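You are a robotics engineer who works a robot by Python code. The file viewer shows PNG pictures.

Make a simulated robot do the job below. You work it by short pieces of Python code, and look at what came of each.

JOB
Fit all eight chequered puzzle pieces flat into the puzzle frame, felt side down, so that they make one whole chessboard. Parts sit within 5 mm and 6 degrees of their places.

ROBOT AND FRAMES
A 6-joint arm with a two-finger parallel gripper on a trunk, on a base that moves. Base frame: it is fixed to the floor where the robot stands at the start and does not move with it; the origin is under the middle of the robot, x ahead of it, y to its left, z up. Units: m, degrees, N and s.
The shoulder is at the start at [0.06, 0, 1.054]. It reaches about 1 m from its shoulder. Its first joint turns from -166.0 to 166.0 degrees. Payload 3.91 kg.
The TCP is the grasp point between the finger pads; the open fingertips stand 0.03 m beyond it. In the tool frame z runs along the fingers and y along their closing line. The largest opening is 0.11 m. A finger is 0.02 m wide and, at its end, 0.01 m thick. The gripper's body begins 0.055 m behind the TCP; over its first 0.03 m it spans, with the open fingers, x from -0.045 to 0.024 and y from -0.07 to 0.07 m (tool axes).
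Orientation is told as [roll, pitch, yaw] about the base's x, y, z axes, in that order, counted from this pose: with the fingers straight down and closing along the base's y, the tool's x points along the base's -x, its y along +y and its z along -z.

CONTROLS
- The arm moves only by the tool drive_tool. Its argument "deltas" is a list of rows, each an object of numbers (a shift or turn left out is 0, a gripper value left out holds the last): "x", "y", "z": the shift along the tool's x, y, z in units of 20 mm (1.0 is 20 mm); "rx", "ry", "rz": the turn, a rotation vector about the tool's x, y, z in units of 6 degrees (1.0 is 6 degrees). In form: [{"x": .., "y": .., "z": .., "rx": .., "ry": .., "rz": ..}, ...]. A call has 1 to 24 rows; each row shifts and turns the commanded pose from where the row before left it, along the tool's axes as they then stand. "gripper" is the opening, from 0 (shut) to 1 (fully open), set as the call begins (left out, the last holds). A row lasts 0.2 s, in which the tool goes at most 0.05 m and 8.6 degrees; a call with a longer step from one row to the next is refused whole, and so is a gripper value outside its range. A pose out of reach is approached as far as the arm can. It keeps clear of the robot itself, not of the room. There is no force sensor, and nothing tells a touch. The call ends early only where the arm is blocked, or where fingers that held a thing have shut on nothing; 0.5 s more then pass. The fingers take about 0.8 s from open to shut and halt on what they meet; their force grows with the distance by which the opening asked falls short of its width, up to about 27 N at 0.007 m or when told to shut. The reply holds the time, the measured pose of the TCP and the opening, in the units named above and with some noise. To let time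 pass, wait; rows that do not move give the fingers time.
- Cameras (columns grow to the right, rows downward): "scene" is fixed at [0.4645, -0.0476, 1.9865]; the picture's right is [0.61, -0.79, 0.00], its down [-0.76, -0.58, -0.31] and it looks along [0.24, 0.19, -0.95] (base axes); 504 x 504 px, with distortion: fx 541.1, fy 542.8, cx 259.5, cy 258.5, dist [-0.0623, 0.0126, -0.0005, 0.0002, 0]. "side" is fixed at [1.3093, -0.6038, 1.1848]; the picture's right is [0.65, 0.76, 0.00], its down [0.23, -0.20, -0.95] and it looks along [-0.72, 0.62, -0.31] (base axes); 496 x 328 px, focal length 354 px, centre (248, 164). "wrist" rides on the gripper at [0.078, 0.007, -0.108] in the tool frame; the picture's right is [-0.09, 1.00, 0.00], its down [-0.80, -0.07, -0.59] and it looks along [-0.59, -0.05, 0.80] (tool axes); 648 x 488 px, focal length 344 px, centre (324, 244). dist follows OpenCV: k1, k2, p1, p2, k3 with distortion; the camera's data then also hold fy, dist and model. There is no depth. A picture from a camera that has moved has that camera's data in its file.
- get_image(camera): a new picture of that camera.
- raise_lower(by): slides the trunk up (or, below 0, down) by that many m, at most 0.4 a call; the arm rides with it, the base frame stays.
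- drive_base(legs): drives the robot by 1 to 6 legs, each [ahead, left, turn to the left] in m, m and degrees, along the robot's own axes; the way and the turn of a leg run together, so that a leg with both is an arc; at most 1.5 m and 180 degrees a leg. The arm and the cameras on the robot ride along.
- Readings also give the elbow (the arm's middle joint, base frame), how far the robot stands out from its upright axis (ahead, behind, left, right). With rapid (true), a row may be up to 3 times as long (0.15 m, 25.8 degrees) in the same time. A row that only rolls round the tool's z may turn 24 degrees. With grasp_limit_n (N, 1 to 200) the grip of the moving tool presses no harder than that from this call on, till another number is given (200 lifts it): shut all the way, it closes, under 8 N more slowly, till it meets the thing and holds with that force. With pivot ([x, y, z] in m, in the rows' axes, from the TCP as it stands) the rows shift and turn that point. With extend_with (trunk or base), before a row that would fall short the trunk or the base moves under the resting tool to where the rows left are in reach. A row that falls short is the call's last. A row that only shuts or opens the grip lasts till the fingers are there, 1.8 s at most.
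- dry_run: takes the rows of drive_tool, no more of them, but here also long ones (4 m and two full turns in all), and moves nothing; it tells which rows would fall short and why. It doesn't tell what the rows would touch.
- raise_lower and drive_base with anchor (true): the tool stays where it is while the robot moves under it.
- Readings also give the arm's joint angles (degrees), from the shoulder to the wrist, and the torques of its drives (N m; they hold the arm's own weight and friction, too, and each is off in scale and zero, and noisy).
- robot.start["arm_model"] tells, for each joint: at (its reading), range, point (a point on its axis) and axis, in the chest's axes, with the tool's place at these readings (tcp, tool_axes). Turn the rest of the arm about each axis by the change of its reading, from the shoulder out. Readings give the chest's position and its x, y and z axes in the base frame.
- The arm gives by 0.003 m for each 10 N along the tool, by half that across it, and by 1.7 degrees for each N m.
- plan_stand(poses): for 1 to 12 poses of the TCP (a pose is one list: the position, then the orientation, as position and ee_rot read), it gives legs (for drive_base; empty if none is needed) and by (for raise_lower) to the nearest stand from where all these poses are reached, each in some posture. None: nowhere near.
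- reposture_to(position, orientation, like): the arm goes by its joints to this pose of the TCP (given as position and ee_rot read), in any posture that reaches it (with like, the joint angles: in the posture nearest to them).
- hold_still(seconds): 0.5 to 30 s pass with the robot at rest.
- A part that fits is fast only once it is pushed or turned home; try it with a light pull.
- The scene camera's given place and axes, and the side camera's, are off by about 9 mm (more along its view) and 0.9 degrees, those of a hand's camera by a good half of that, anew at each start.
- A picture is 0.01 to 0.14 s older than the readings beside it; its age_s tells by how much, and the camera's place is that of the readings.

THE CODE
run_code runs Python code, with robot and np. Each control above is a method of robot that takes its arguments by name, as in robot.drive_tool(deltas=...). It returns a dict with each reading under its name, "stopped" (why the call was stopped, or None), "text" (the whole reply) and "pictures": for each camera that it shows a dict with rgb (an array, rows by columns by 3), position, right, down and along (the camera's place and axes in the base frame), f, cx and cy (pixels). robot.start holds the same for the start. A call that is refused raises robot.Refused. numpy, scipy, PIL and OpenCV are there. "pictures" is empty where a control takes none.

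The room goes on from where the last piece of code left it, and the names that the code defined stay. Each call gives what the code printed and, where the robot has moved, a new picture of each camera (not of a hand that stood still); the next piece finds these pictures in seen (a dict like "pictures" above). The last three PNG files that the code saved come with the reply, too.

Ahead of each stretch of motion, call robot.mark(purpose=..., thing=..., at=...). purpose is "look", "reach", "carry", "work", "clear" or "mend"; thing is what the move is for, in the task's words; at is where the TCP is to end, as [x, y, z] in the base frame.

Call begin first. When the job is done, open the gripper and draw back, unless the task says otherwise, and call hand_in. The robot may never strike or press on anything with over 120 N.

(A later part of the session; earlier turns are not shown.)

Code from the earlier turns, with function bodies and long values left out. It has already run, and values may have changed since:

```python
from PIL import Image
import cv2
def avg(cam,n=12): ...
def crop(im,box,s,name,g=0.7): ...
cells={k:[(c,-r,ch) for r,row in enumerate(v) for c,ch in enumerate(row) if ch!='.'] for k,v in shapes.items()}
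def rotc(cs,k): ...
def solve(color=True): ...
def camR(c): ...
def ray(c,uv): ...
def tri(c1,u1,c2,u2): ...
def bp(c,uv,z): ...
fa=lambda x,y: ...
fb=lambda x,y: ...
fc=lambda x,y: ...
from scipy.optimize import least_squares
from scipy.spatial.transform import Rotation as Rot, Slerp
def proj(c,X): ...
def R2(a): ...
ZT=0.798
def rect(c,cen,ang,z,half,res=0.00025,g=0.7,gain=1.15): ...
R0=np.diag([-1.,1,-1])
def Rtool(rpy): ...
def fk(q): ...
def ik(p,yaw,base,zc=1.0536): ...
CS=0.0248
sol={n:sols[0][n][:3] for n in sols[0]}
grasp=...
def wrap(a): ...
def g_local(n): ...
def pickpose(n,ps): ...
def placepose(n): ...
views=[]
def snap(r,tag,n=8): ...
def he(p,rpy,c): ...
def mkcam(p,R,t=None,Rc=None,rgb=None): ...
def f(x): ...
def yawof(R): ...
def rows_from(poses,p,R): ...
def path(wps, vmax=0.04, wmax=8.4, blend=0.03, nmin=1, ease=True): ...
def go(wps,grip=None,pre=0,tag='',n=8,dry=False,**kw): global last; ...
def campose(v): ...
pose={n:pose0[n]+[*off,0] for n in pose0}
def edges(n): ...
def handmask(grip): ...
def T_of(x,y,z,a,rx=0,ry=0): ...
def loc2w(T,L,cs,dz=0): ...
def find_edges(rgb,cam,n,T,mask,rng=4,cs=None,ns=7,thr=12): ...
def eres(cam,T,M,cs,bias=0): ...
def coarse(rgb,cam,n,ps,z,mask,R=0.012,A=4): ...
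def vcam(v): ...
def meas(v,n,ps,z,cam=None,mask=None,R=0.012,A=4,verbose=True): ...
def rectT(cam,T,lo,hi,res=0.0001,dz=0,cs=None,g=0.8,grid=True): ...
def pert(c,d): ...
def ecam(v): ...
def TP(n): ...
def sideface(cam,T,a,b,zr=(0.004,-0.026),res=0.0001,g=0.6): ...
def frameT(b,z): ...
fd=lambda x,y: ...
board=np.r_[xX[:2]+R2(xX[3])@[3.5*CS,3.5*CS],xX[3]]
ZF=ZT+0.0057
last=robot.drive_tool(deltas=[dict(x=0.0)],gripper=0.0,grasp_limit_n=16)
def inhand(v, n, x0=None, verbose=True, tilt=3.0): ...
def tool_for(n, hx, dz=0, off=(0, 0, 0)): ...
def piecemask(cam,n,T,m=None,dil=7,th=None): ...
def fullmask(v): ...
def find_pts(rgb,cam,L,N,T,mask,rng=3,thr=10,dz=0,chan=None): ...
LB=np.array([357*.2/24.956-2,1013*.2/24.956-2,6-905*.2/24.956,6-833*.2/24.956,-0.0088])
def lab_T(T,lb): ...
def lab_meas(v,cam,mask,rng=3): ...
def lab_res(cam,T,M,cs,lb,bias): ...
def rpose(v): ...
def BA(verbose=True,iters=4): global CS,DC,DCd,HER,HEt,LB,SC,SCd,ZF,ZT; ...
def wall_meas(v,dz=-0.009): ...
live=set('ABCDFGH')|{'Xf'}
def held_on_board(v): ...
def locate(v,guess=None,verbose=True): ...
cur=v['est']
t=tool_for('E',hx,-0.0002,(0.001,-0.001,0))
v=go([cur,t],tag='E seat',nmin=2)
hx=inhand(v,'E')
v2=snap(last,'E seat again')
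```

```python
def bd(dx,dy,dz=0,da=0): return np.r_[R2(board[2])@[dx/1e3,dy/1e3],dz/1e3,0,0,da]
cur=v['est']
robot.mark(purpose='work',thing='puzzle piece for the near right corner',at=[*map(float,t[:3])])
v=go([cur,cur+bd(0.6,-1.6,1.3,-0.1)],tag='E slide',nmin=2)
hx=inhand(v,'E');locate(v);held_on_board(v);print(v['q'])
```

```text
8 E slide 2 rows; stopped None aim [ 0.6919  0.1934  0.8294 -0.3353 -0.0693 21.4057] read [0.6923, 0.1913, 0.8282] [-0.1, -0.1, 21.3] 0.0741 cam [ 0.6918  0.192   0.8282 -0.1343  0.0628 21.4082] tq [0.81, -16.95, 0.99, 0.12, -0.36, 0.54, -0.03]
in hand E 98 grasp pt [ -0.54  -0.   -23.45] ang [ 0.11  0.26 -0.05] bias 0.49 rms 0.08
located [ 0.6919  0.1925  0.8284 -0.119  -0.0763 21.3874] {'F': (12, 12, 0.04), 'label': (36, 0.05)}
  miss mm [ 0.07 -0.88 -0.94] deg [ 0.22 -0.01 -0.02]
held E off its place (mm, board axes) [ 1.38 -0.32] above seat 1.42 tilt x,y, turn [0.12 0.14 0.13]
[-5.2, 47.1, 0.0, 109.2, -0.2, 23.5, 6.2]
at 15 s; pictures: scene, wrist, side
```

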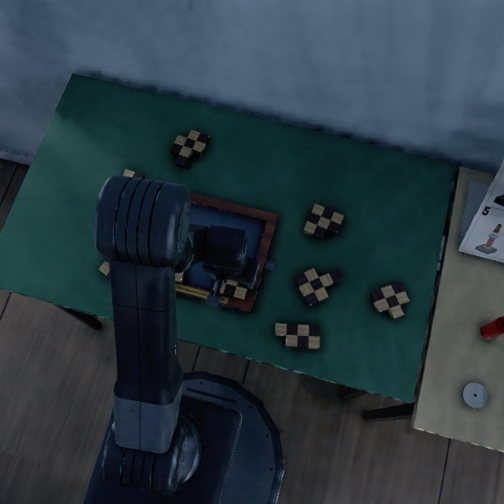

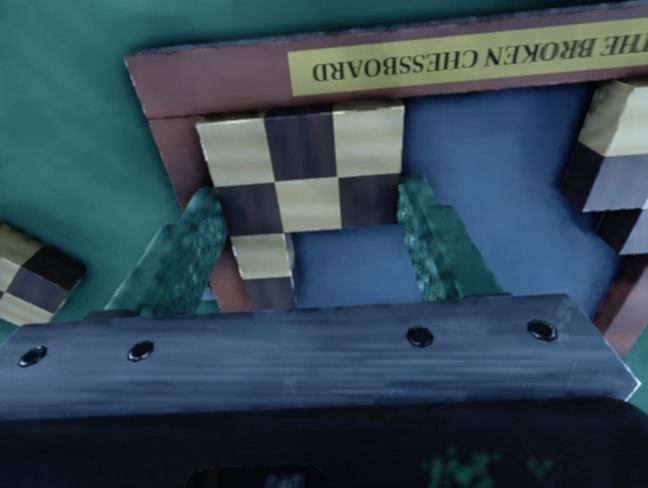

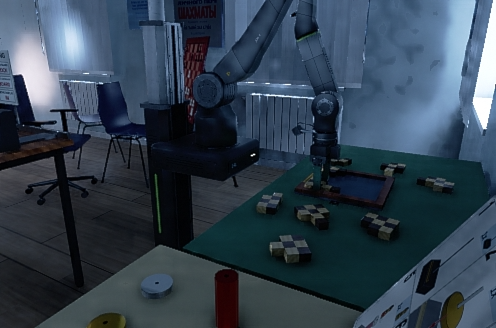

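```python
label={'E':'puzzle piece for the near right corner','G':'puzzle piece for the near edge','C':'puzzle piece for the left edge','D':'puzzle piece for the far left corner','H':'puzzle piece for the far right corner','F':'puzzle piece for the right edge','A':'puzzle piece for the far edge','B':'puzzle piece for the middle'}
def seated(v):
    n=v['held'][0];T=held_on_board(v);cells[n+'f']=cells[n]
    pose[n+'f']=np.r_[T[0][:2],np.degrees(np.arctan2(T[1][1,0],T[1][0,0]))];live.add(n+'f')
def report():
    for n in sorted(pose):
        if len(n)>1 and n!='Xf':
            k=n[0];g=loc2w(TP(n),g_local(k)[None],CS)[0];d=R2(-board[2])@(g[:2]-board[:2])-(np.array(grasp[k][0])-3.5)*CS
            print(n,(d*1e3).round(2),round(wrap(pose[n][2]-board[2]-90*sol[k][0]),2),end=' | ')
    print()
seated(v)
cur=v['est'];up=cur+[0,0,0.04,0,0,0]
robot.mark(purpose='clear',thing=label['E'],at=[*map(float,up[:3])])
v=go([cur,up],grip=0.095,pre=1,tag='E up',vmax=0.025)
locate(v);BA();report()
```

```text
held E off its place (mm, board axes) [ 1.38 -0.32] above seat 1.42 tilt x,y, turn [0.12 0.14 0.13]
9 E up 3 rows; stopped None aim [ 0.6919  0.1925  0.8684 -0.119  -0.0763 21.3874] read [0.6913, 0.1913, 0.867] [-0.1, 0.0, 21.3] 0.0947 cam [ 0.6901  0.1914  0.8676 -0.1478  0.0877 21.3476] tq [-0.14, -16.62, 0.84, -2.28, -0.31, 0.28, -0.33]
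located [ 0.6897  0.1913  0.8683 -0.1124  0.1419 21.3462] {'Ef': (63, 63, 0.08), 'F': (51, 51, 0.06), 'Xf': (34, 34, 0.12), 'label': (46, 0.08)}
  miss mm [-2.27 -1.16 -0.19] deg [ 0.01  0.22 -0.04]
base [-0.17  0.38 -0.56] [ 0.02 -0.05 -0.  ] est [ 0.6679 -0.2121  1.0449  0.0412 -0.0017 22.0725] rms 0.36
E hover [ 0.38 -0.22 -0.59] [-0.01 -0.03 -0.01] est [  0.972   -0.0365   0.9265  -0.2413   0.0844 -69.0338] rms 0.41
E at [ 0.46 -0.02 -0.58] [-0.04  0.07  0.03] est [  0.9735  -0.043    0.8213   0.0718  -0.0852 -70.1018] rms 0.56
E over [ 0.23 -0.79  0.28] [-0.03  0.03 -0.02] est [ 0.6934  0.1932  0.8602 -0.2217 -0.0566 21.0196] rms 0.49
E low [-0.64 -0.26  0.49] [-0.02  0.02  0.01] est [ 0.6933  0.1948  0.8303 -0.2583  0.0365 21.5115] rms 0.34
E seat [0.14 0.51 0.22] [ 0.02  0.04 -0.05] est [ 0.6935  0.1943  0.8279 -0.3282 -0.0481 21.4953] rms 0.34
E slide [0.27 0.69 0.05] [ 0.02 -0.03  0.02] est [ 0.6923  0.1923  0.8283 -0.1052 -0.0543 21.3762] rms 0.37
E up [-0.7  -0.28  0.7 ] [0.01 0.04 0.01] est [ 0.69    0.1911  0.868  -0.0973  0.0802 21.3358] rms 0.56
HE [-5.36  5.85  6.94] [ 0.17  0.05 -0.19] sd [0.38 0.31 0.57] [0.06 0.07 0.11]
CS,ZT,ZF [ 24.955 797.581 803.64 ] [0.046 0.744 0.755] LB [ 0.8788  6.1219 -1.2422 -0.6753 -0.0085] rms [0.43 0.48]
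board [  0.727    0.2742 -68.6567]
Ef [ 1.28 -0.37] 0.06 |
at 17 s; pictures: scene, wrist, side
```

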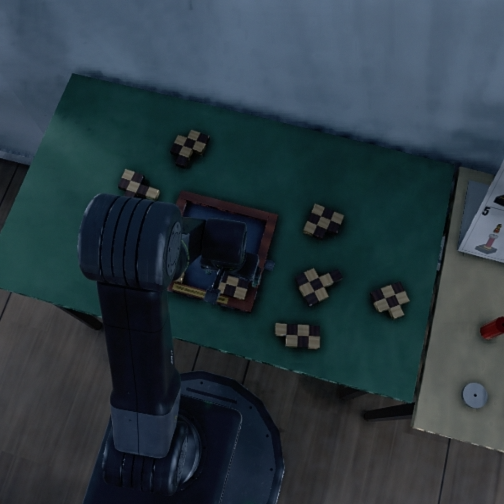

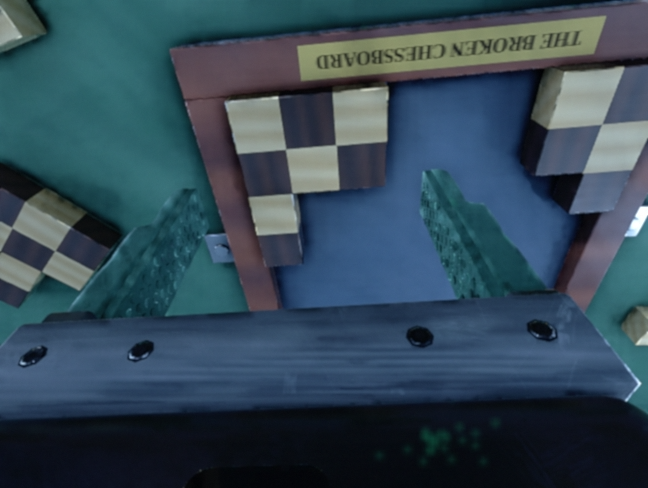

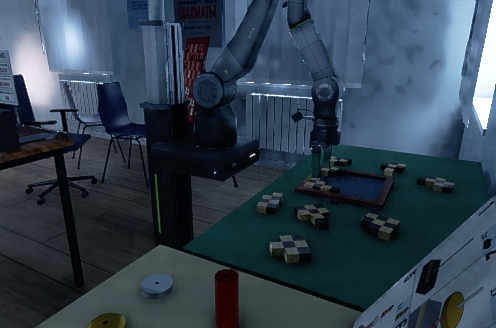

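```python
def freefit(v,n,tilt=False):
    cam=ecam(v);T=TP(n);x=np.r_[T[0],pose[n][2],0,0,.4];M=v['M'][n]
    s=least_squares(lambda x:np.r_[eres(cam,T_of(*x[:6]),M,CS,x[6]),x[4:6]*(0.02 if tilt else 100)],x,x_scale=[.001]*3+[1]*4);y=s.x
    c=np.mean([k[:2] for k in cells[n]],0)[None];d=(loc2w(T_of(*y[:6]),c,CS)-loc2w(T,c,CS))[0]
    print(n,len(M),'d',(R2(-board[2])@d[:2]*1e3).round(2),'dz',(d[2]*1e3).round(2),(y[3:]-np.r_[x[3:6],0]).round(2),s.fun.std().round(3))
for n in v['M']: freefit(v,n);freefit(v,n,True)
wall_meas(v,-0.0085)
Image.fromarray(rectT(ecam(v),TP('Xf'),(-2,-2),(9,6),res=0.0002,dz=-0.0085,g=0.6)).save('a.png')
Image.fromarray(rectT(ecam(v),TP('Xf'),(-1,-1),(8,4),res=0.00016,dz=0,g=0.6)).save('b.png')
D1=avg('side',16);crop(D1['rgb'],(285,150,405,220),12,'c.png')
```

```text
Ef 63 d [-0.01 -0.05] dz 0.12 [-0.01  0.    0.    0.46] 0.081
Ef 63 d [-0.04 -0.14] dz 0.33 [0.04 0.11 0.2  0.47] 0.073
F 51 d [0.27 0.16] dz -0.23 [ 0.03 -0.   -0.    0.46] 0.07
F 51 d [0.39 0.23] dz -0.32 [ 0.01 -0.11  0.04  0.45] 0.068
Xf 34 d [ 0.07 -0.03] dz 0.12 [ 0.08 -0.    0.    0.3 ] 0.063
Xf 34 d [ 0.76 -0.36] dz 0.96 [-0.01 -0.7  -0.15  0.22] 0.053
left 16 -0.78 [-1.06 -0.72 -0.89 -0.62 -0.72 -0.79 -0.59 -0.93]
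right 8 1.23 [1.28 1.31 1.1  1.18 1.36 1.33 1.12 0.95]
front 21 -0.45 [-0.23 -0.48 -0.38 -0.43 -0.52 -0.37 -0.37 -0.42 -0.45 -0.58 -0.45]
oleft 12 -22.24 [-22.3  -22.22 -22.2  -22.17 -22.26 -22.19 -22.23 -22.24 -22.31 -22.27 -22.22 -22.28]
oright 41 22.77 [22.88 22.84 22.72 22.62 22.81 22.97 22.84 23.18 22.67]
at 17 s; pictures: a.png, b.png, c.png
```

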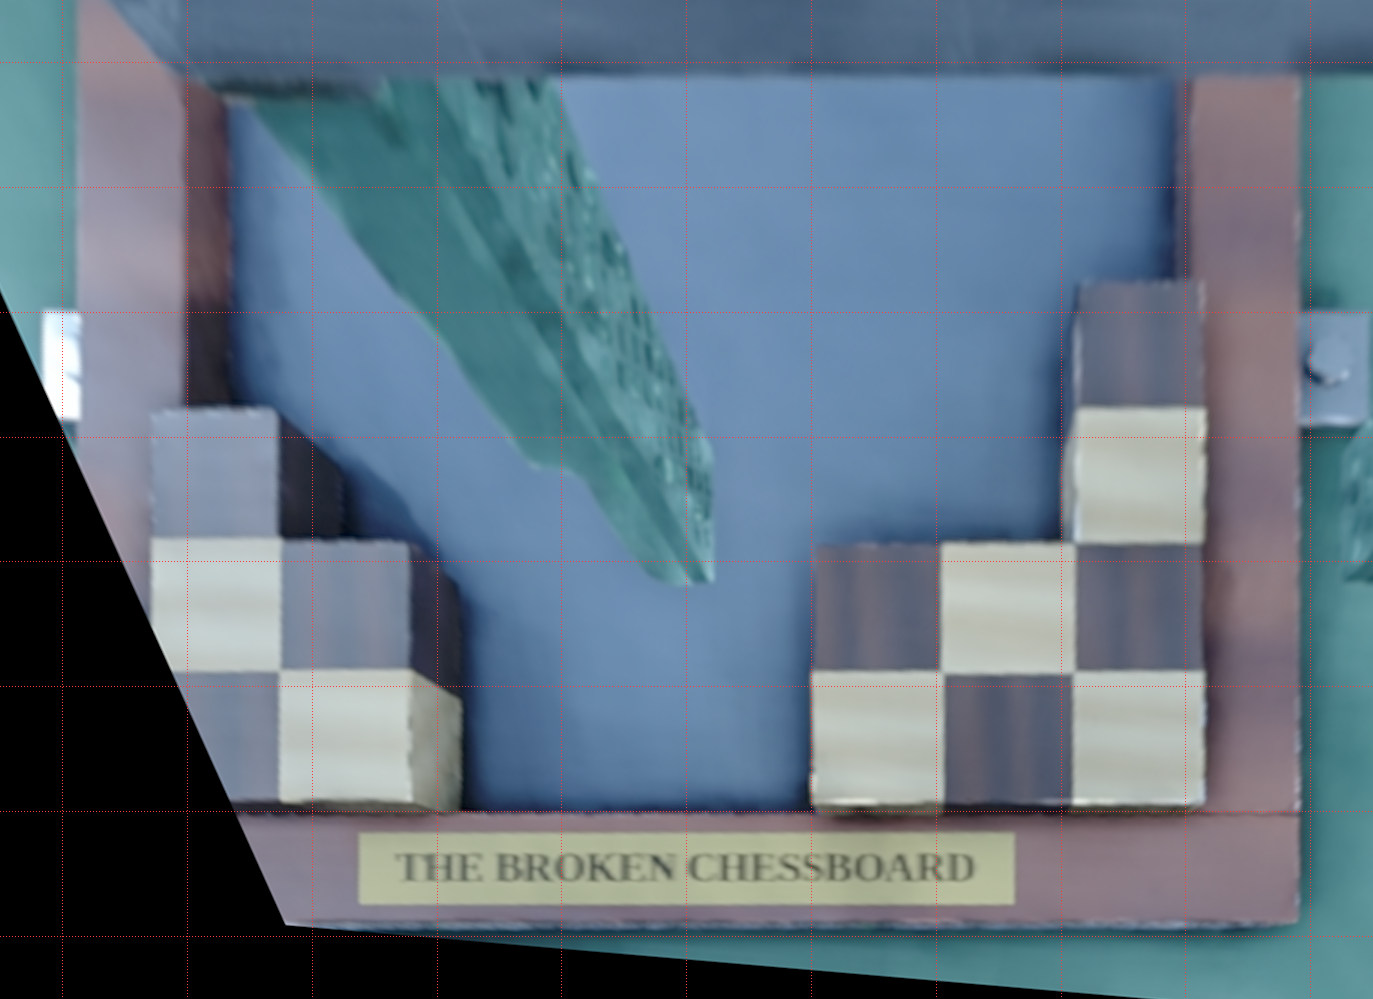

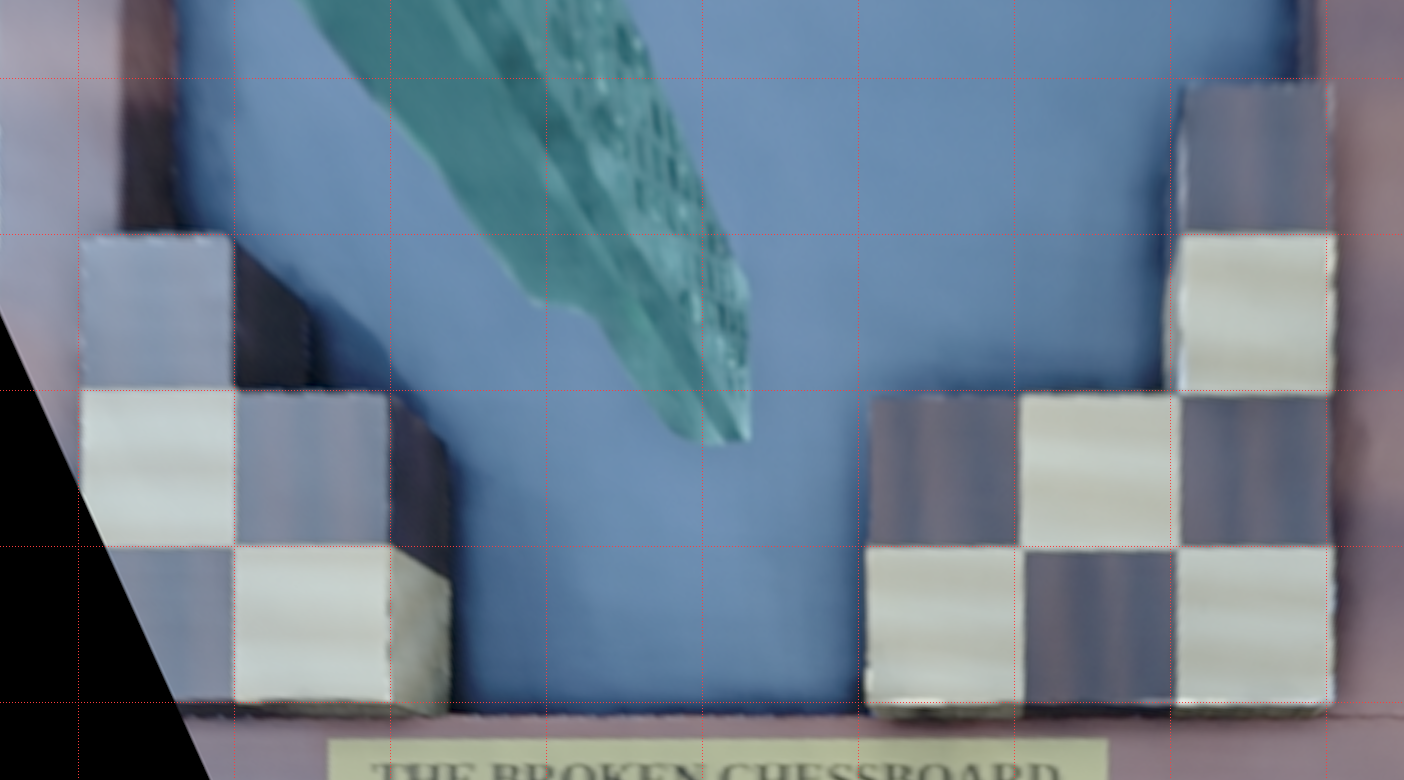

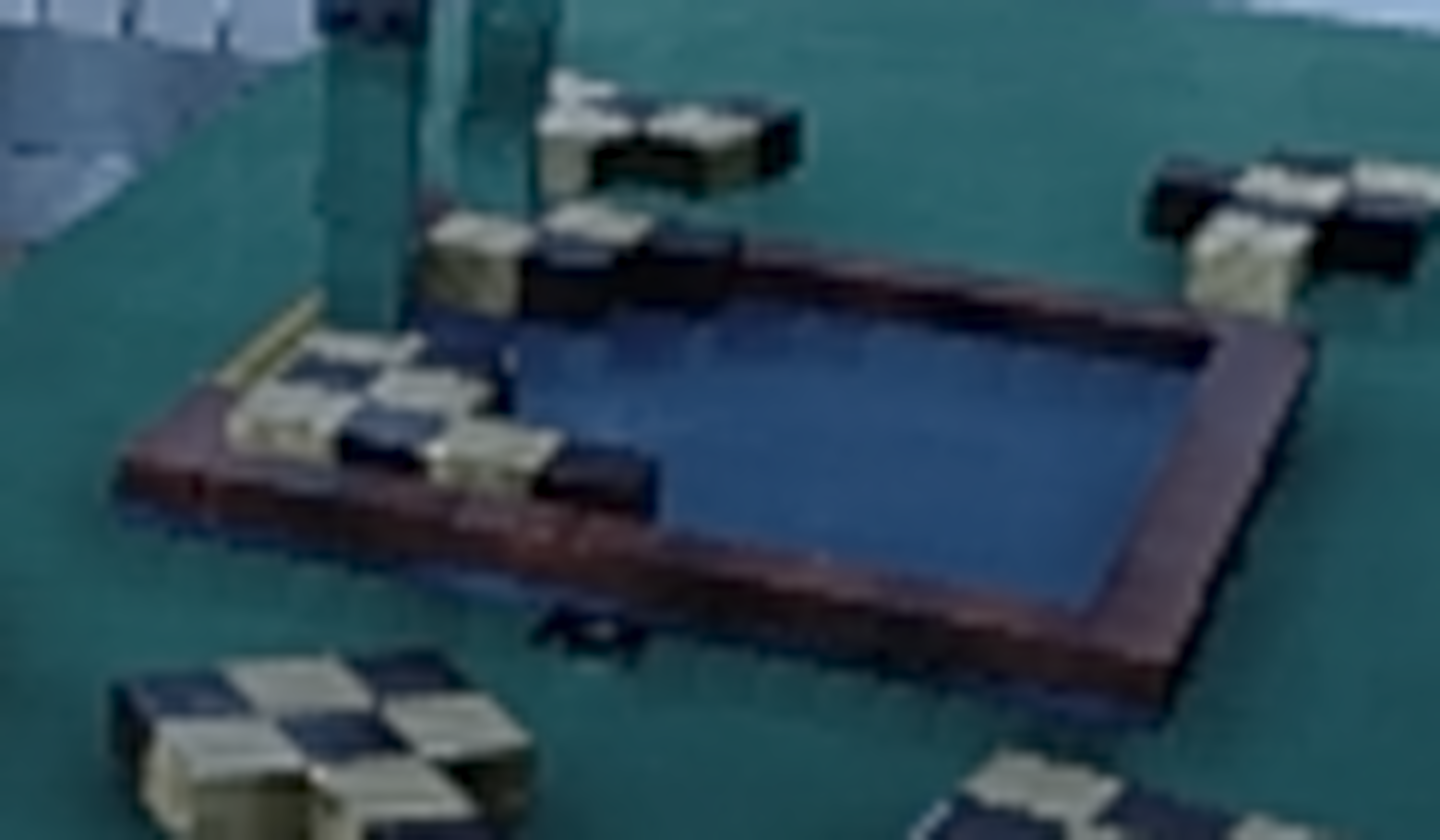

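```python
DEP=0.0062
def pickT(n,dz=0,ps=None):
    a,ya=pickpose(n,pose[n] if ps is None else ps);return np.r_[a,ZT+0.03-DEP+dz,0,0,ya]
cur=v['est'];t=pickT('G',0.03)
robot.mark(purpose='reach',thing=label['G'],at=[*map(float,pickT('G')[:3])])
v=go([cur,t],tag='G hover')
locate(v);BA(False);freefit(v,'G');print(pickT('G'),v['est'])
```

```text
10 G hover 11 rows; stopped None aim [  0.8687  -0.1277   0.8514   0.       0.     -33.3283] read [0.8692, -0.1271, 0.8502] [0.0, 0.1, -33.8] 0.0947 cam [  0.8692  -0.1289   0.8504  -0.1583   0.0959 -33.814 ] tq [-0.53, -25.38, 1.02, -4.59, -0.73, 0.15, -0.24]
located [  0.8689  -0.1278   0.8494  -0.0267   0.0752 -33.9137] {'G': (56, 56, 0.05)}
  miss mm [ 0.23 -0.08 -2.03] deg [-0.03  0.08 -0.59]
HE [-5.31  5.82  6.93] [ 0.16  0.04 -0.19] sd [0.38 0.3  0.57] [0.05 0.07 0.1 ]
CS,ZT,ZF [ 24.959 797.69  803.754] [0.045 0.729 0.745] LB [ 0.8788  6.1217 -1.2421 -0.6753 -0.0085] rms [0.44 0.48]
board [  0.727    0.2742 -68.6533]
G 56 d [-0.01 -0.  ] dz 0.02 [ 0.01 -0.    0.    0.5 ] 0.08
[  0.86877986  -0.12772936   0.8214899    0.           0.         -33.27847412] [  0.86901707  -0.12780938   0.84946529  -0.03151579   0.07945547 -33.8668683 ]
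at 20 s; pictures: scene, wrist, side
```

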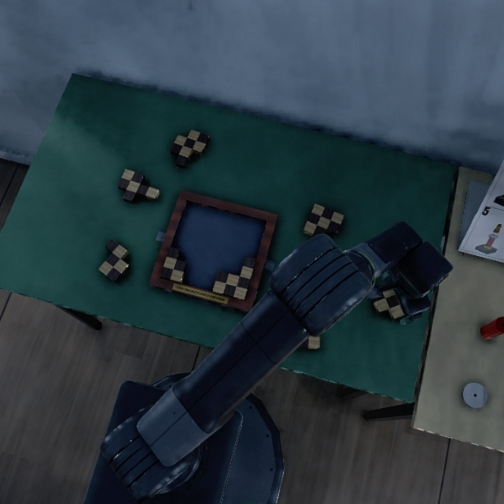

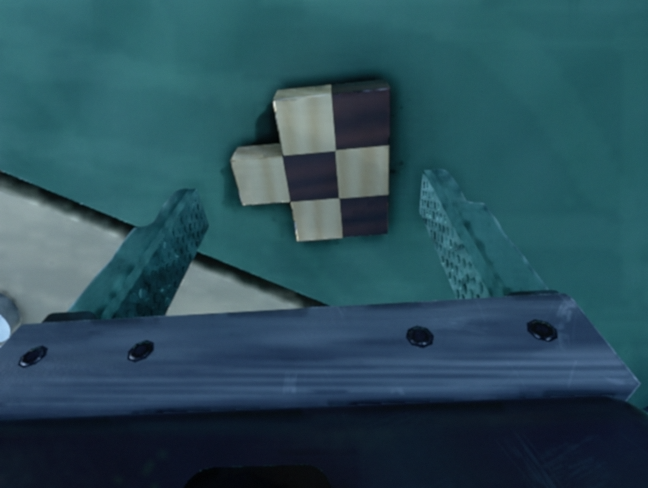

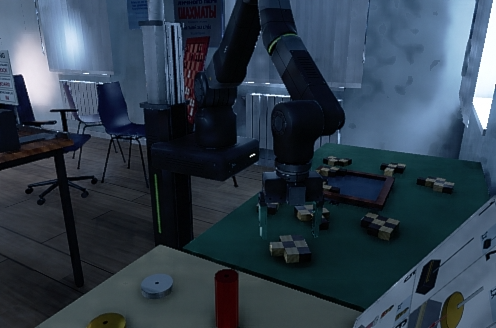

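```python
def unwrap_to(e,y): e=np.array(e,float);e[5]=y+wrap(e[5]-y);return e
def pick(n):
    global last
    t=pickT(n);cur=unwrap_to(views[-1]['est'],t[5])
    v=go([cur,t+[0,0,0.010,0,0,0],t],tag=n+' at',vmax=0.016,blend=0.004)
    locate(v);hx=inhand(v,n);del v['held']
    g=loc2w(T_of(*hx[:6]),g_local(n)[None],CS)[0]
    assert abs(g[0])<0.0025 and abs(g[1])<0.0025 and abs(g[2]+0.03-DEP)<0.0012,g
    return v,hx
def carry(n,hx,off=(0,0,0),dz=0.028,force=16):
    v=views[-1];cur=unwrap_to(v['est'],pickT(n)[5]);live.discard(n)
    h=hx.copy();th=90*sol[n][0]-90-grasp[n][1];g=loc2w(T_of(*hx[:6]),g_local(n)[None],CS)[0]
    h[:6]=np.r_[np.array([g[0],0])-R2(th)@g_local(n)*CS,g[2],th,0,0]
    t=tool_for(n,h,dz,off)
    robot.mark(purpose='carry',thing=label[n],at=[*map(float,tool_for(n,h,0,off)[:3])])
    a=cur+[0,0,0.055,0,0,0];b=t+[0,0,0.02,0,0,0]
    v=go([cur,a,b,t],tag=n+' over',blend=0.03)
    hx=inhand(v,n);locate(v);held_on_board(v)
    return v,hx
def shut(n,w,force=16):
    global last
    last=robot.drive_tool(deltas=[dict(x=0.0)],gripper=0.0,grasp_limit_n=force)
    print('shut',last['grip_width'],last['stopped']);assert abs(last['grip_width']-w)<0.003
v,hx=pick('G');shut('G',0.074)
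v,hx=carry('G',hx,(0.0006,0.001,0))
```

```text
11 G at 2 rows; stopped None aim [  0.8688  -0.1277   0.8215   0.       0.     -33.2785] read [0.8682, -0.1276, 0.8228] [-0.1, 0.1, -33.3] 0.0947 cam [  0.8675  -0.1273   0.8227  -0.2259   0.2209 -33.2857] tq [-0.78, -24.84, 0.78, -4.67, -0.66, 0.32, -0.24]
located [  0.8681  -0.1269   0.8227  -0.0902   0.1469 -33.3329] {'G': (56, 56, 0.04)}
  miss mm [-0.67  0.79  1.26] deg [-0.09  0.15 -0.05]
in hand G 88 grasp pt [  1.08  -0.25 -25.07] ang [ 0.04 -0.02 -0.16] bias 0.51 rms 0.085
Traceback (most recent call last):
  File "code25", line 25, in <module>
    v,hx=pick('G');shut('G',0.074)
         ~~~~^^^^^
  File "code25", line 9, in pick
    assert abs(g[0])<0.0025 and abs(g[1])<0.0025 and abs(g[2]+0.03-DEP)<0.0012,g
           ^^^^^^^^^^^^^^^^^^^^^^^^^^^^^^^^^^^^^^^^^^^^^^^^^^^^^^^^^^^^^^^^^^^
AssertionError: [ 0.00108232 -0.00025152 -0.0250686 ]
at 21 s; pictures: scene, wrist, side
```

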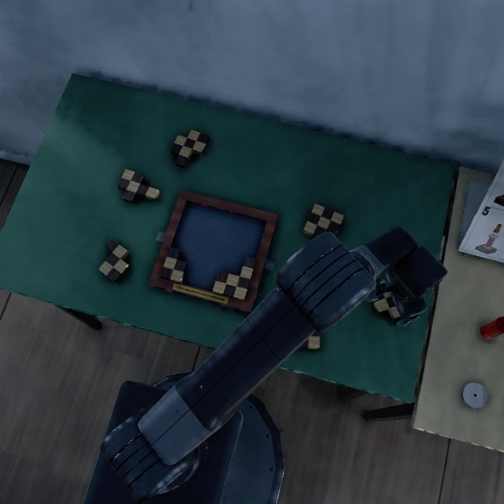

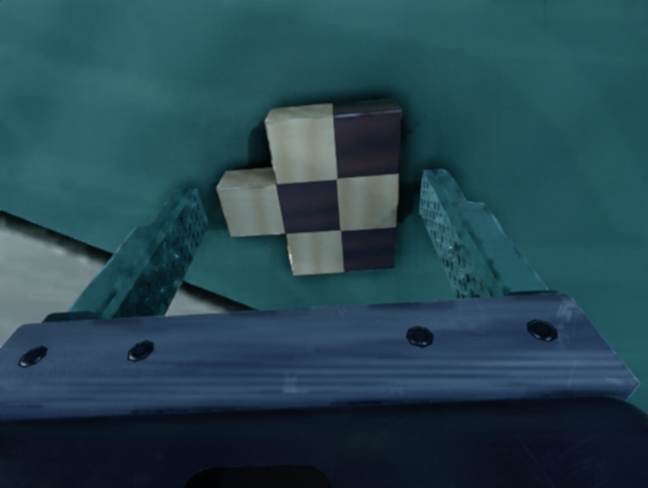

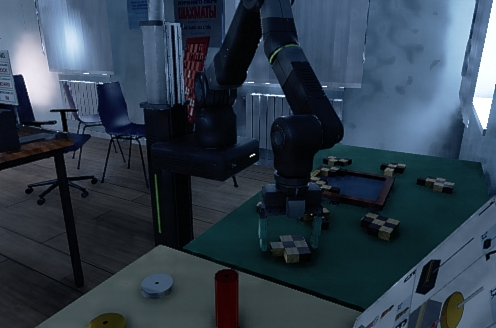

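```python
def path(wps,vmax=0.04,wmax=8.4,blend=0.03,nmin=1,ease=True,tail=None):
    W=np.array(wps,float);pts=[W[0]]
    for i in range(1,len(W)-1):
        la=np.linalg.norm(W[i,:3]-W[i-1,:3]);lb=np.linalg.norm(W[i+1,:3]-W[i,:3])
        a=W[i]+(W[i-1]-W[i])*min(0.45,blend/max(la,1e-6));b=W[i]+(W[i+1]-W[i])*min(0.45,blend/max(lb,1e-6))
        for t in np.linspace(0,1,12): pts.append((1-t)**2*a+2*t*(1-t)*W[i]+t*t*b)
    pts.append(W[-1]);pts=np.array(pts);d=np.diff(pts,axis=0)
    c=np.maximum(np.linalg.norm(d[:,:3],axis=1)/vmax,np.linalg.norm(d[:,3:],axis=1)/wmax);s=np.r_[0,np.cumsum(c)]
    n=max(nmin,1)
    while True:
        w=np.ones(n)
        if ease and n>=4: w[0]=0.6;w[-2]=0.45;w[-1]=0.12
        elif ease and n==3: w[1]=0.7;w[2]=0.2
        if w.sum()>=s[-1]: break
        n+=1
    t=np.cumsum(w)/w.sum()*s[-1]
    out=np.array([np.interp(t,s,pts[:,k]) for k in range(6)]).T
    return [(o[:3],Rtool(o[3:])) for o in out]
def pick(n):
    t=pickT(n);cur=unwrap_to(views[-1]['est'],t[5])
    v=go([cur,t+[0,0,0.010,0,0,0],t],tag=n+' at',vmax=0.02,blend=0.004,nmin=3)
    locate(v);hx=inhand(v,n);del v['held']
    g=loc2w(T_of(*hx[:6]),g_local(n)[None],CS)[0]
    assert abs(g[0])<0.0022 and abs(g[1])<0.0025 and abs(g[2]+0.03-DEP)<0.002,g
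    return v,hx
def shut(n,w,hx,force=16):
    global last
    dz=-0.03+DEP-hx[2];dz=dz if abs(dz)>0.0006 else 0.0
    last=robot.drive_tool(deltas=[dict(z=float(dz/0.02))]+([dict(x=0.0)] if dz else []),gripper=0.0,grasp_limit_n=force)
    v=snap(last,n+' shut');v['est']=views[-2]['est']-[0,0,dz,0,0,0]
    print('shut',last['grip_width'],last['stopped']);assert abs(last['grip_width']-w)<0.003
    return inhand(v,n)
hx=inhand(views[-1],'G');del views[-1]['held']
hx=shut('G',0.074,hx)
v,hx=carry('G',hx,(0.0006,0.001,0))
```

```text
in hand G 88 grasp pt [  1.08  -0.25 -25.07] ang [ 0.04 -0.02 -0.16] bias 0.51 rms 0.085
shut 0.0738 None
in hand G 88 grasp pt [  0.07  -0.08 -23.09] ang [-0.12 -0.2   0.  ] bias 0.51 rms 0.082
13 G over 21 rows; stopped None aim [  0.6655   0.2628   0.8548   0.       0.     111.3467] read [0.6646, 0.261, 0.8526] [-0.4, -0.1, 111.6] 0.0737 cam [  0.6629   0.2606   0.8534  -0.4149   0.0136 111.6959] tq [-0.11, -17.65, 0.92, -1.89, -0.4, 0.28, -0.32]
in hand G 88 grasp pt [  0.01  -0.16 -23.06] ang [-0.15 -0.3  -0.05] bias 0.43 rms 0.083
located [  0.6633   0.2596   0.8519  -0.4905  -0.7273 111.6601] {'Ef': (22, 22, 0.12), 'Xf': (22, 22, 0.1), 'label': (12, 0.11)}
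  miss mm [-2.2  -3.26 -2.94] deg [-0.49 -0.73  0.31]
held G off its place (mm, board axes) [ 2.6  -1.88] above seat 25.1 tilt x,y, turn [0.79 0.78 0.17]
at 27 s; pictures: scene, wrist, side
```

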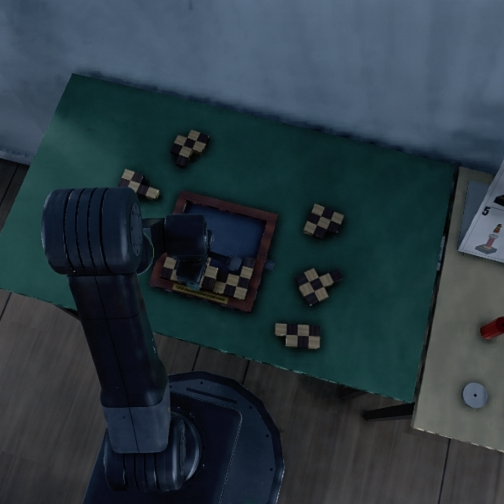

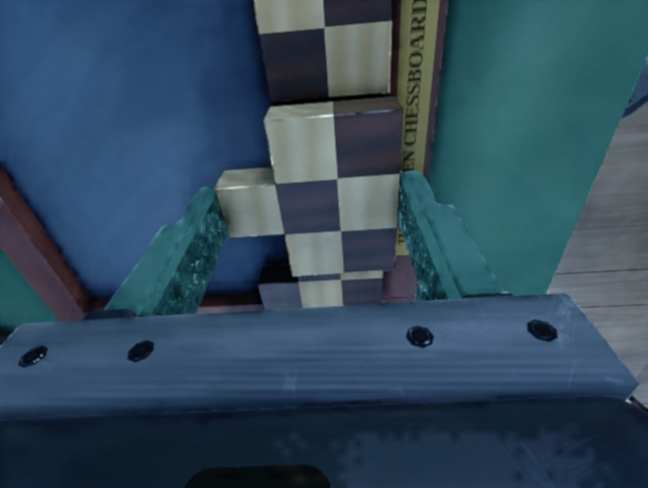

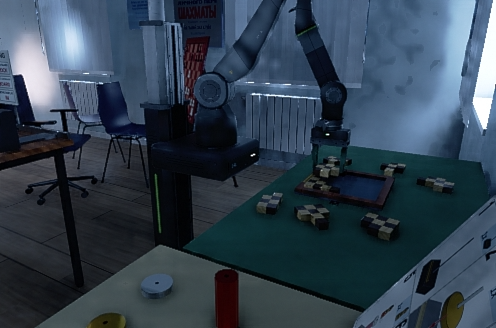

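```python
def show(v,box=(0,0,648,330),s=2.2,name='a.png',g=0.7):
    a=v['cam']['rgb'][box[1]:box[3],box[0]:box[2]].astype(np.float32);a=cv2.resize(a,None,fx=s,fy=s,interpolation=cv2.INTER_CUBIC)
    a=np.ascontiguousarray(np.clip(255*(np.clip(a,0,255)/255)**g,0,255).astype(np.uint8))
    tr=lambda u:((np.asarray(u)-box[:2]+.5)*s-.5).round().astype(np.int32)
    for M in list(v.get('M',{}).values())+([v['ML']] if 'ML' in v else []):
        for u in M: cv2.circle(a,tuple(map(int,tr(u[:2]))),2,(255,0,0),-1)
    cam=ecam(v)
    for n in live:
        for m,d,c in edges(n)[1]:
            L=np.array([(m[0]-d[1]*t-d[0]*.016,m[1]+d[0]*t-d[1]*.016) for t in(-.5,.5)]);X=loc2w(TP(n),L,CS)
            if ((X-cam['position'])@cam['along']).min()>0.03: cv2.polylines(a,[tr(proj(cam,X))],False,(0,255,0),1)
    t=np.linspace(-.52,7.52,30)
    for L in(np.c_[t,t*0-.52],np.c_[t,t*0+7.52],np.c_[t*0-.52,t],np.c_[t*0+7.52,t]):
        X=loc2w(TP('Xf'),L,CS,-0.0085);X=X[(X-cam['position'])@cam['along']>0.03]
        if len(X)>1: cv2.polylines(a,[tr(proj(cam,X))],False,(255,255,0),1)
    Image.fromarray(a).save(name)
show(v)
BA();report();held_on_board(v)
show(v,(200,0,470,320),4,'b.png')
```

```text
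base [-0.27  0.13 -0.51] [-0.01 -0.05  0.01] est [ 0.6678 -0.2124  1.045   0.0221  0.0098 22.085 ] rms 0.36
E hover [ 0.37 -0.29 -0.41] [-0.   -0.02  0.01] est [  0.972   -0.0366   0.9267  -0.2561   0.094  -69.0129] rms 0.4
E at [ 0.53 -0.13 -0.48] [-0.03  0.09  0.04] est [  0.9736  -0.0431   0.8214   0.0551  -0.0699 -70.0841] rms 0.57
E over [ 0.3  -0.69  0.44] [-0.07  0.04 -0.01] est [ 0.6935  0.1933  0.8604 -0.2501 -0.0381 21.0262] rms 0.48
E low [-0.54 -0.16  0.62] [-0.04  0.01  0.01] est [ 0.6934  0.1949  0.8305 -0.2836  0.0439 21.5177] rms 0.36
E seat [0.23 0.61 0.41] [ 0.01  0.05 -0.04] est [ 0.6936  0.1944  0.8281 -0.3368 -0.0417 21.5007] rms 0.35
E slide [0.36 0.8  0.26] [ 0.02 -0.02  0.03] est [ 0.6924  0.1924  0.8285 -0.1094 -0.0438 21.3795] rms 0.36
E up [-0.64 -0.16  0.85] [-0.02  0.04  0.01] est [ 0.6901  0.1912  0.8681 -0.1298  0.0858 21.338 ] rms 0.56
G hover [-0.25  0.1  -0.83] [ 0.02 -0.03 -0.05] est [  0.8689  -0.1279   0.8495  -0.043    0.0844 -33.8559] rms 0.45
G at [ 0.21  0.44 -0.03] [ 0.05 -0.04 -0.03] est [  0.8681  -0.127    0.8227  -0.1043   0.1559 -33.3213] rms 0.44
G over [-0.31 -0.6  -0.28] [ 0.04  0.09 -0.  ] est [  0.6634   0.2602   0.8527  -0.3364  -0.1115 111.6434] rms 0.56
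HE [-5.23  5.82  6.92] [ 0.13  0.01 -0.16] sd [0.33 0.26 0.54] [0.05 0.06 0.09]
CS,ZT,ZF [ 24.974 797.647 803.718] [0.042 0.69  0.703] LB [ 0.9093  6.119  -1.2473 -0.6842 -0.0074] rms [0.5  0.48]
board [  0.7272   0.2744 -68.6833]
Ef [ 1.3  -0.39] 0.09 | 
held G off its place (mm, board axes) [ 2.49 -1.78] above seat 25.96 tilt x,y, turn [0.63 0.16 0.18]
at 27 s; pictures: a.png, b.png
```

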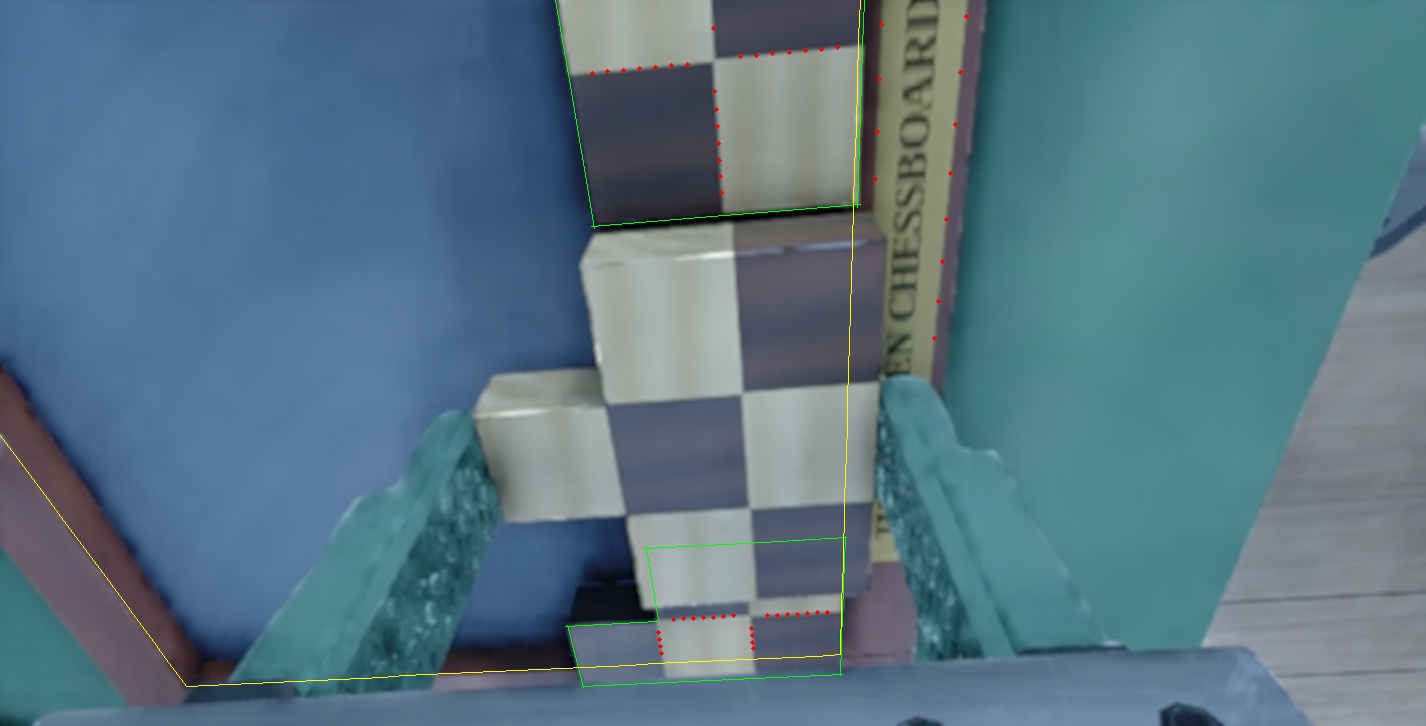

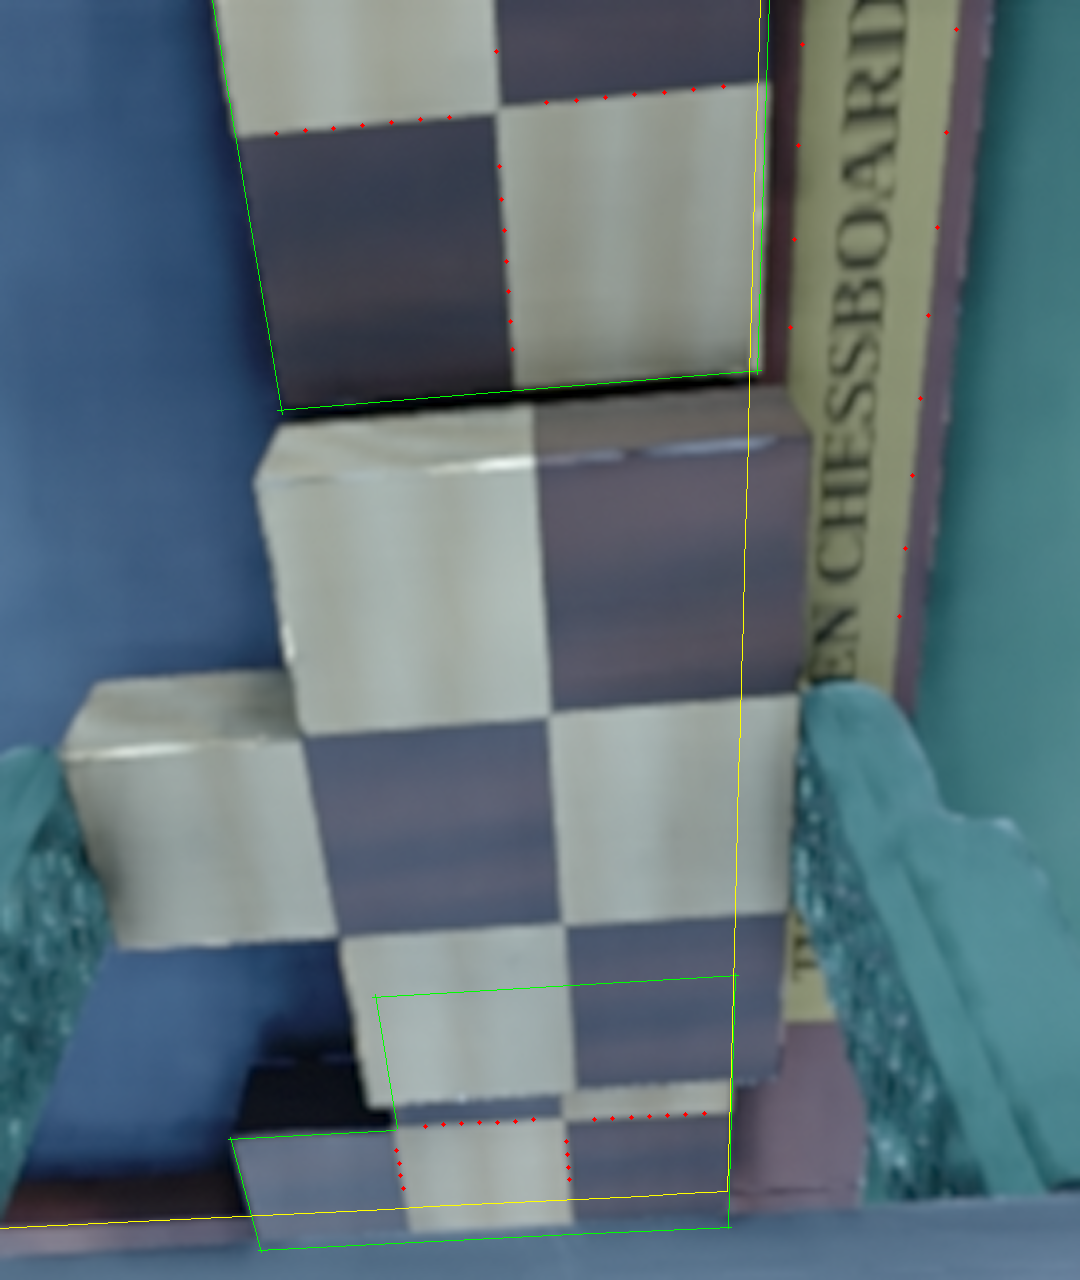

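```python
def step(n,dz,off,tag,nmin=3,via=None,vmax=0.012):
    v=views[-1];hx=inhand(v,n,verbose=False)
    t=tool_for(n,hx,dz/1e3,(off[0]/1e3,off[1]/1e3,off[2]));cur=unwrap_to(v['est'],t[5])
    w=[cur,t] if via is None else [cur,t+[0,0,via/1e3,0,0,0],t]
    v=go(w,tag=n+' '+tag,nmin=nmin,vmax=vmax,blend=0.002)
    inhand(v,n);locate(v);held_on_board(v);return v
v=step('G',22,(0.6,0.8,0),'line')
```

```text
14 G line 3 rows; stopped None aim [  0.6654   0.2631   0.8488   0.2609   0.0744 111.4924] read [0.6641, 0.2631, 0.8489] [-0.1, 0.4, 111.6] 0.0737 cam [  0.6635   0.2635   0.8484  -0.0159   0.6729 111.562 ] tq [-0.53, -17.57, 0.9, -1.93, -0.38, 0.15, -0.26]
in hand G 88 grasp pt [  0.02  -0.11 -23.1 ] ang [-0.18 -0.24 -0.05] bias 0.43 rms 0.082
located [  0.6653   0.2628   0.8499   0.0398   0.5017 111.63  ] {'Ef': (22, 22, 0.06), 'Xf': (20, 20, 0.1), 'label': (12, 0.06)}
  miss mm [-0.13 -0.27  1.06] deg [-0.22  0.43  0.14]
held G off its place (mm, board axes) [0.98 0.67] above seat 23.06 tilt x,y, turn [ 0.21 -0.45  0.14]
at 28 s; pictures: scene, wrist, side
```

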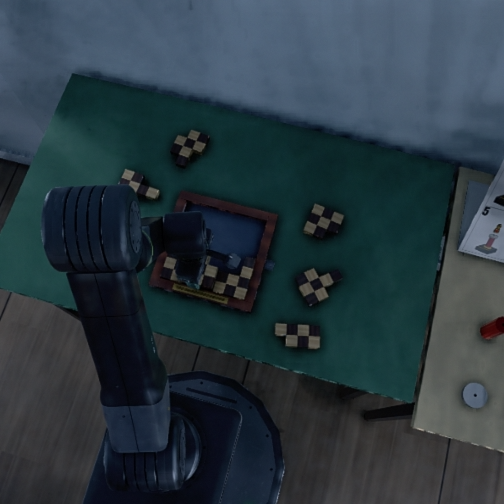

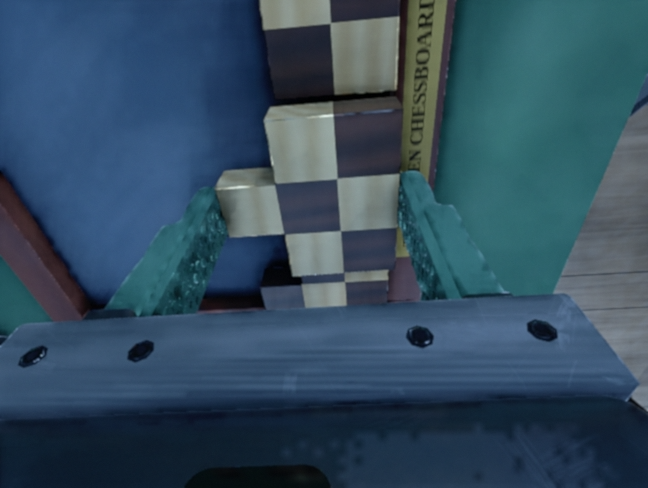

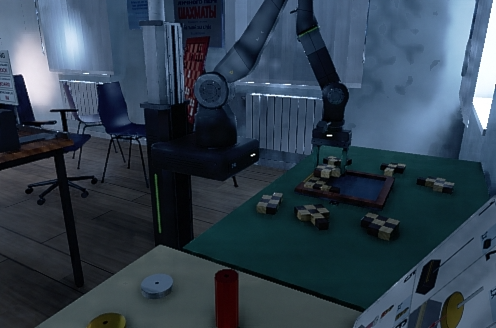

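```python
def nudge(n,dz,off,tag,nmin=3,via=None,vmax=0.010,turn=True):
    # shift only (and turn about the upright), from where the last picture puts the held piece
    v=views[-1];n,hx,_=v['held'];e=v['est'];M=Rtool(e[3:])@R0;Th=T_of(*hx[:6]);T=(e[:3]+M@Th[0],M@Th[1])
    g=loc2w(T,g_local(n)[None],CS)[0];d=(R2(-board[2])@(g[:2]-board[:2])-(np.array(grasp[n][0])-3.5)*CS)*1e3
    a=wrap(np.degrees(np.arctan2(T[1][1,0],T[1][0,0]))-board[2]-90*sol[n][0])
    t=e+bd(off[0]-d[0],off[1]-d[1],dz-(g[2]-ZF)*1e3,(off[2]-a) if turn else 0)
    w=[e,t] if via is None else [e,t+[0,0,via/1e3,0,0,0],t]
    v=go(w,tag=n+' '+tag,nmin=nmin,vmax=vmax,blend=0.002)
    inhand(v,n);locate(v);held_on_board(v);return v
v=nudge('G',5,(0.8,0.7,0.1),'in')
```

```text
15 G in 3 rows; stopped None aim [  0.6652   0.263    0.8318   0.0398   0.5017 111.5944] read [0.6636, 0.2638, 0.8313] [-0.1, 0.4, 111.6] 0.0737 cam [  0.6644   0.2642   0.8312   0.0599   0.7149 111.6719] tq [-0.31, -18.3, 0.84, -1.48, -0.35, 0.32, -0.3]
in hand G 88 grasp pt [  0.02  -0.11 -23.1 ] ang [-0.18 -0.24 -0.04] bias 0.42 rms 0.082
located [  0.6654   0.2634   0.8319  -0.0145   0.5954 111.647 ] {'Ef': (22, 22, 0.05), 'label': (18, 0.03)}
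  miss mm [0.15 0.38 0.1 ] deg [-0.05  0.09  0.05]
held G off its place (mm, board axes) [0.53 1.  ] above seat 5.11 tilt x,y, turn [ 0.25 -0.56  0.15]
at 29 s; pictures: scene, wrist, side
```

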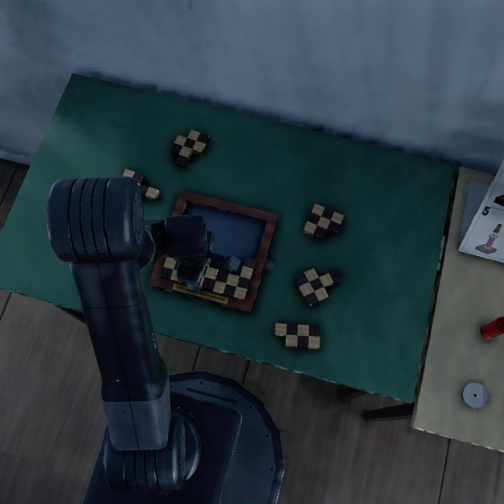

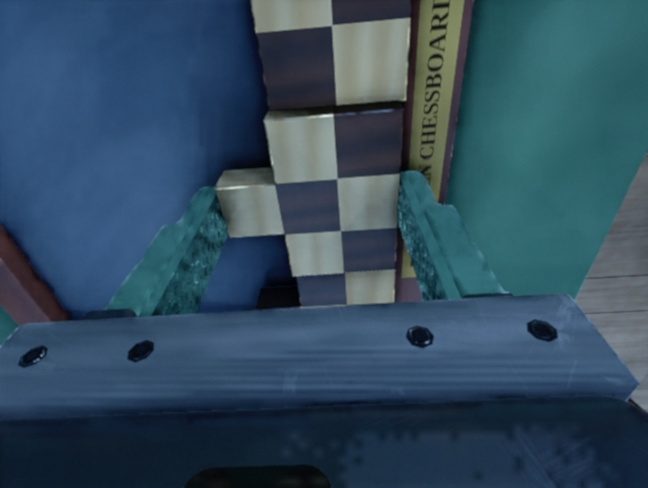

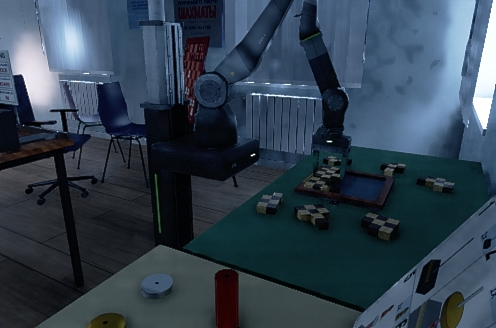

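```python
v=nudge('G',1.2,(0.6,-1.4,0.1),'seat',via=1.5)
```

```text
16 G seat 3 rows; stopped None aim [  0.6632   0.2624   0.828   -0.0145   0.5954 111.5921] read [0.664, 0.2629, 0.8271] [-0.1, 0.4, 111.6] 0.0737 cam [  0.6624   0.2624   0.8284   0.0592   0.5517 111.5814] tq [-0.24, -16.78, 0.97, -0.91, -0.08, 0.36, -0.34]
in hand G 88 grasp pt [  0.01  -0.12 -23.09] ang [-0.17 -0.22 -0.06] bias 0.43 rms 0.083
located [  0.6638   0.2623   0.8287  -0.0242   0.5024 111.5895] {'Ef': (21, 21, 0.07), 'label': (20, 0.05)}
  miss mm [ 0.65 -0.18  0.7 ] deg [-0.01 -0.09 -0.  ]
held G off its place (mm, board axes) [ 0.97 -0.85] above seat 1.9 tilt x,y, turn [ 0.24 -0.44  0.1 ]
at 30 s; pictures: scene, wrist, side
```

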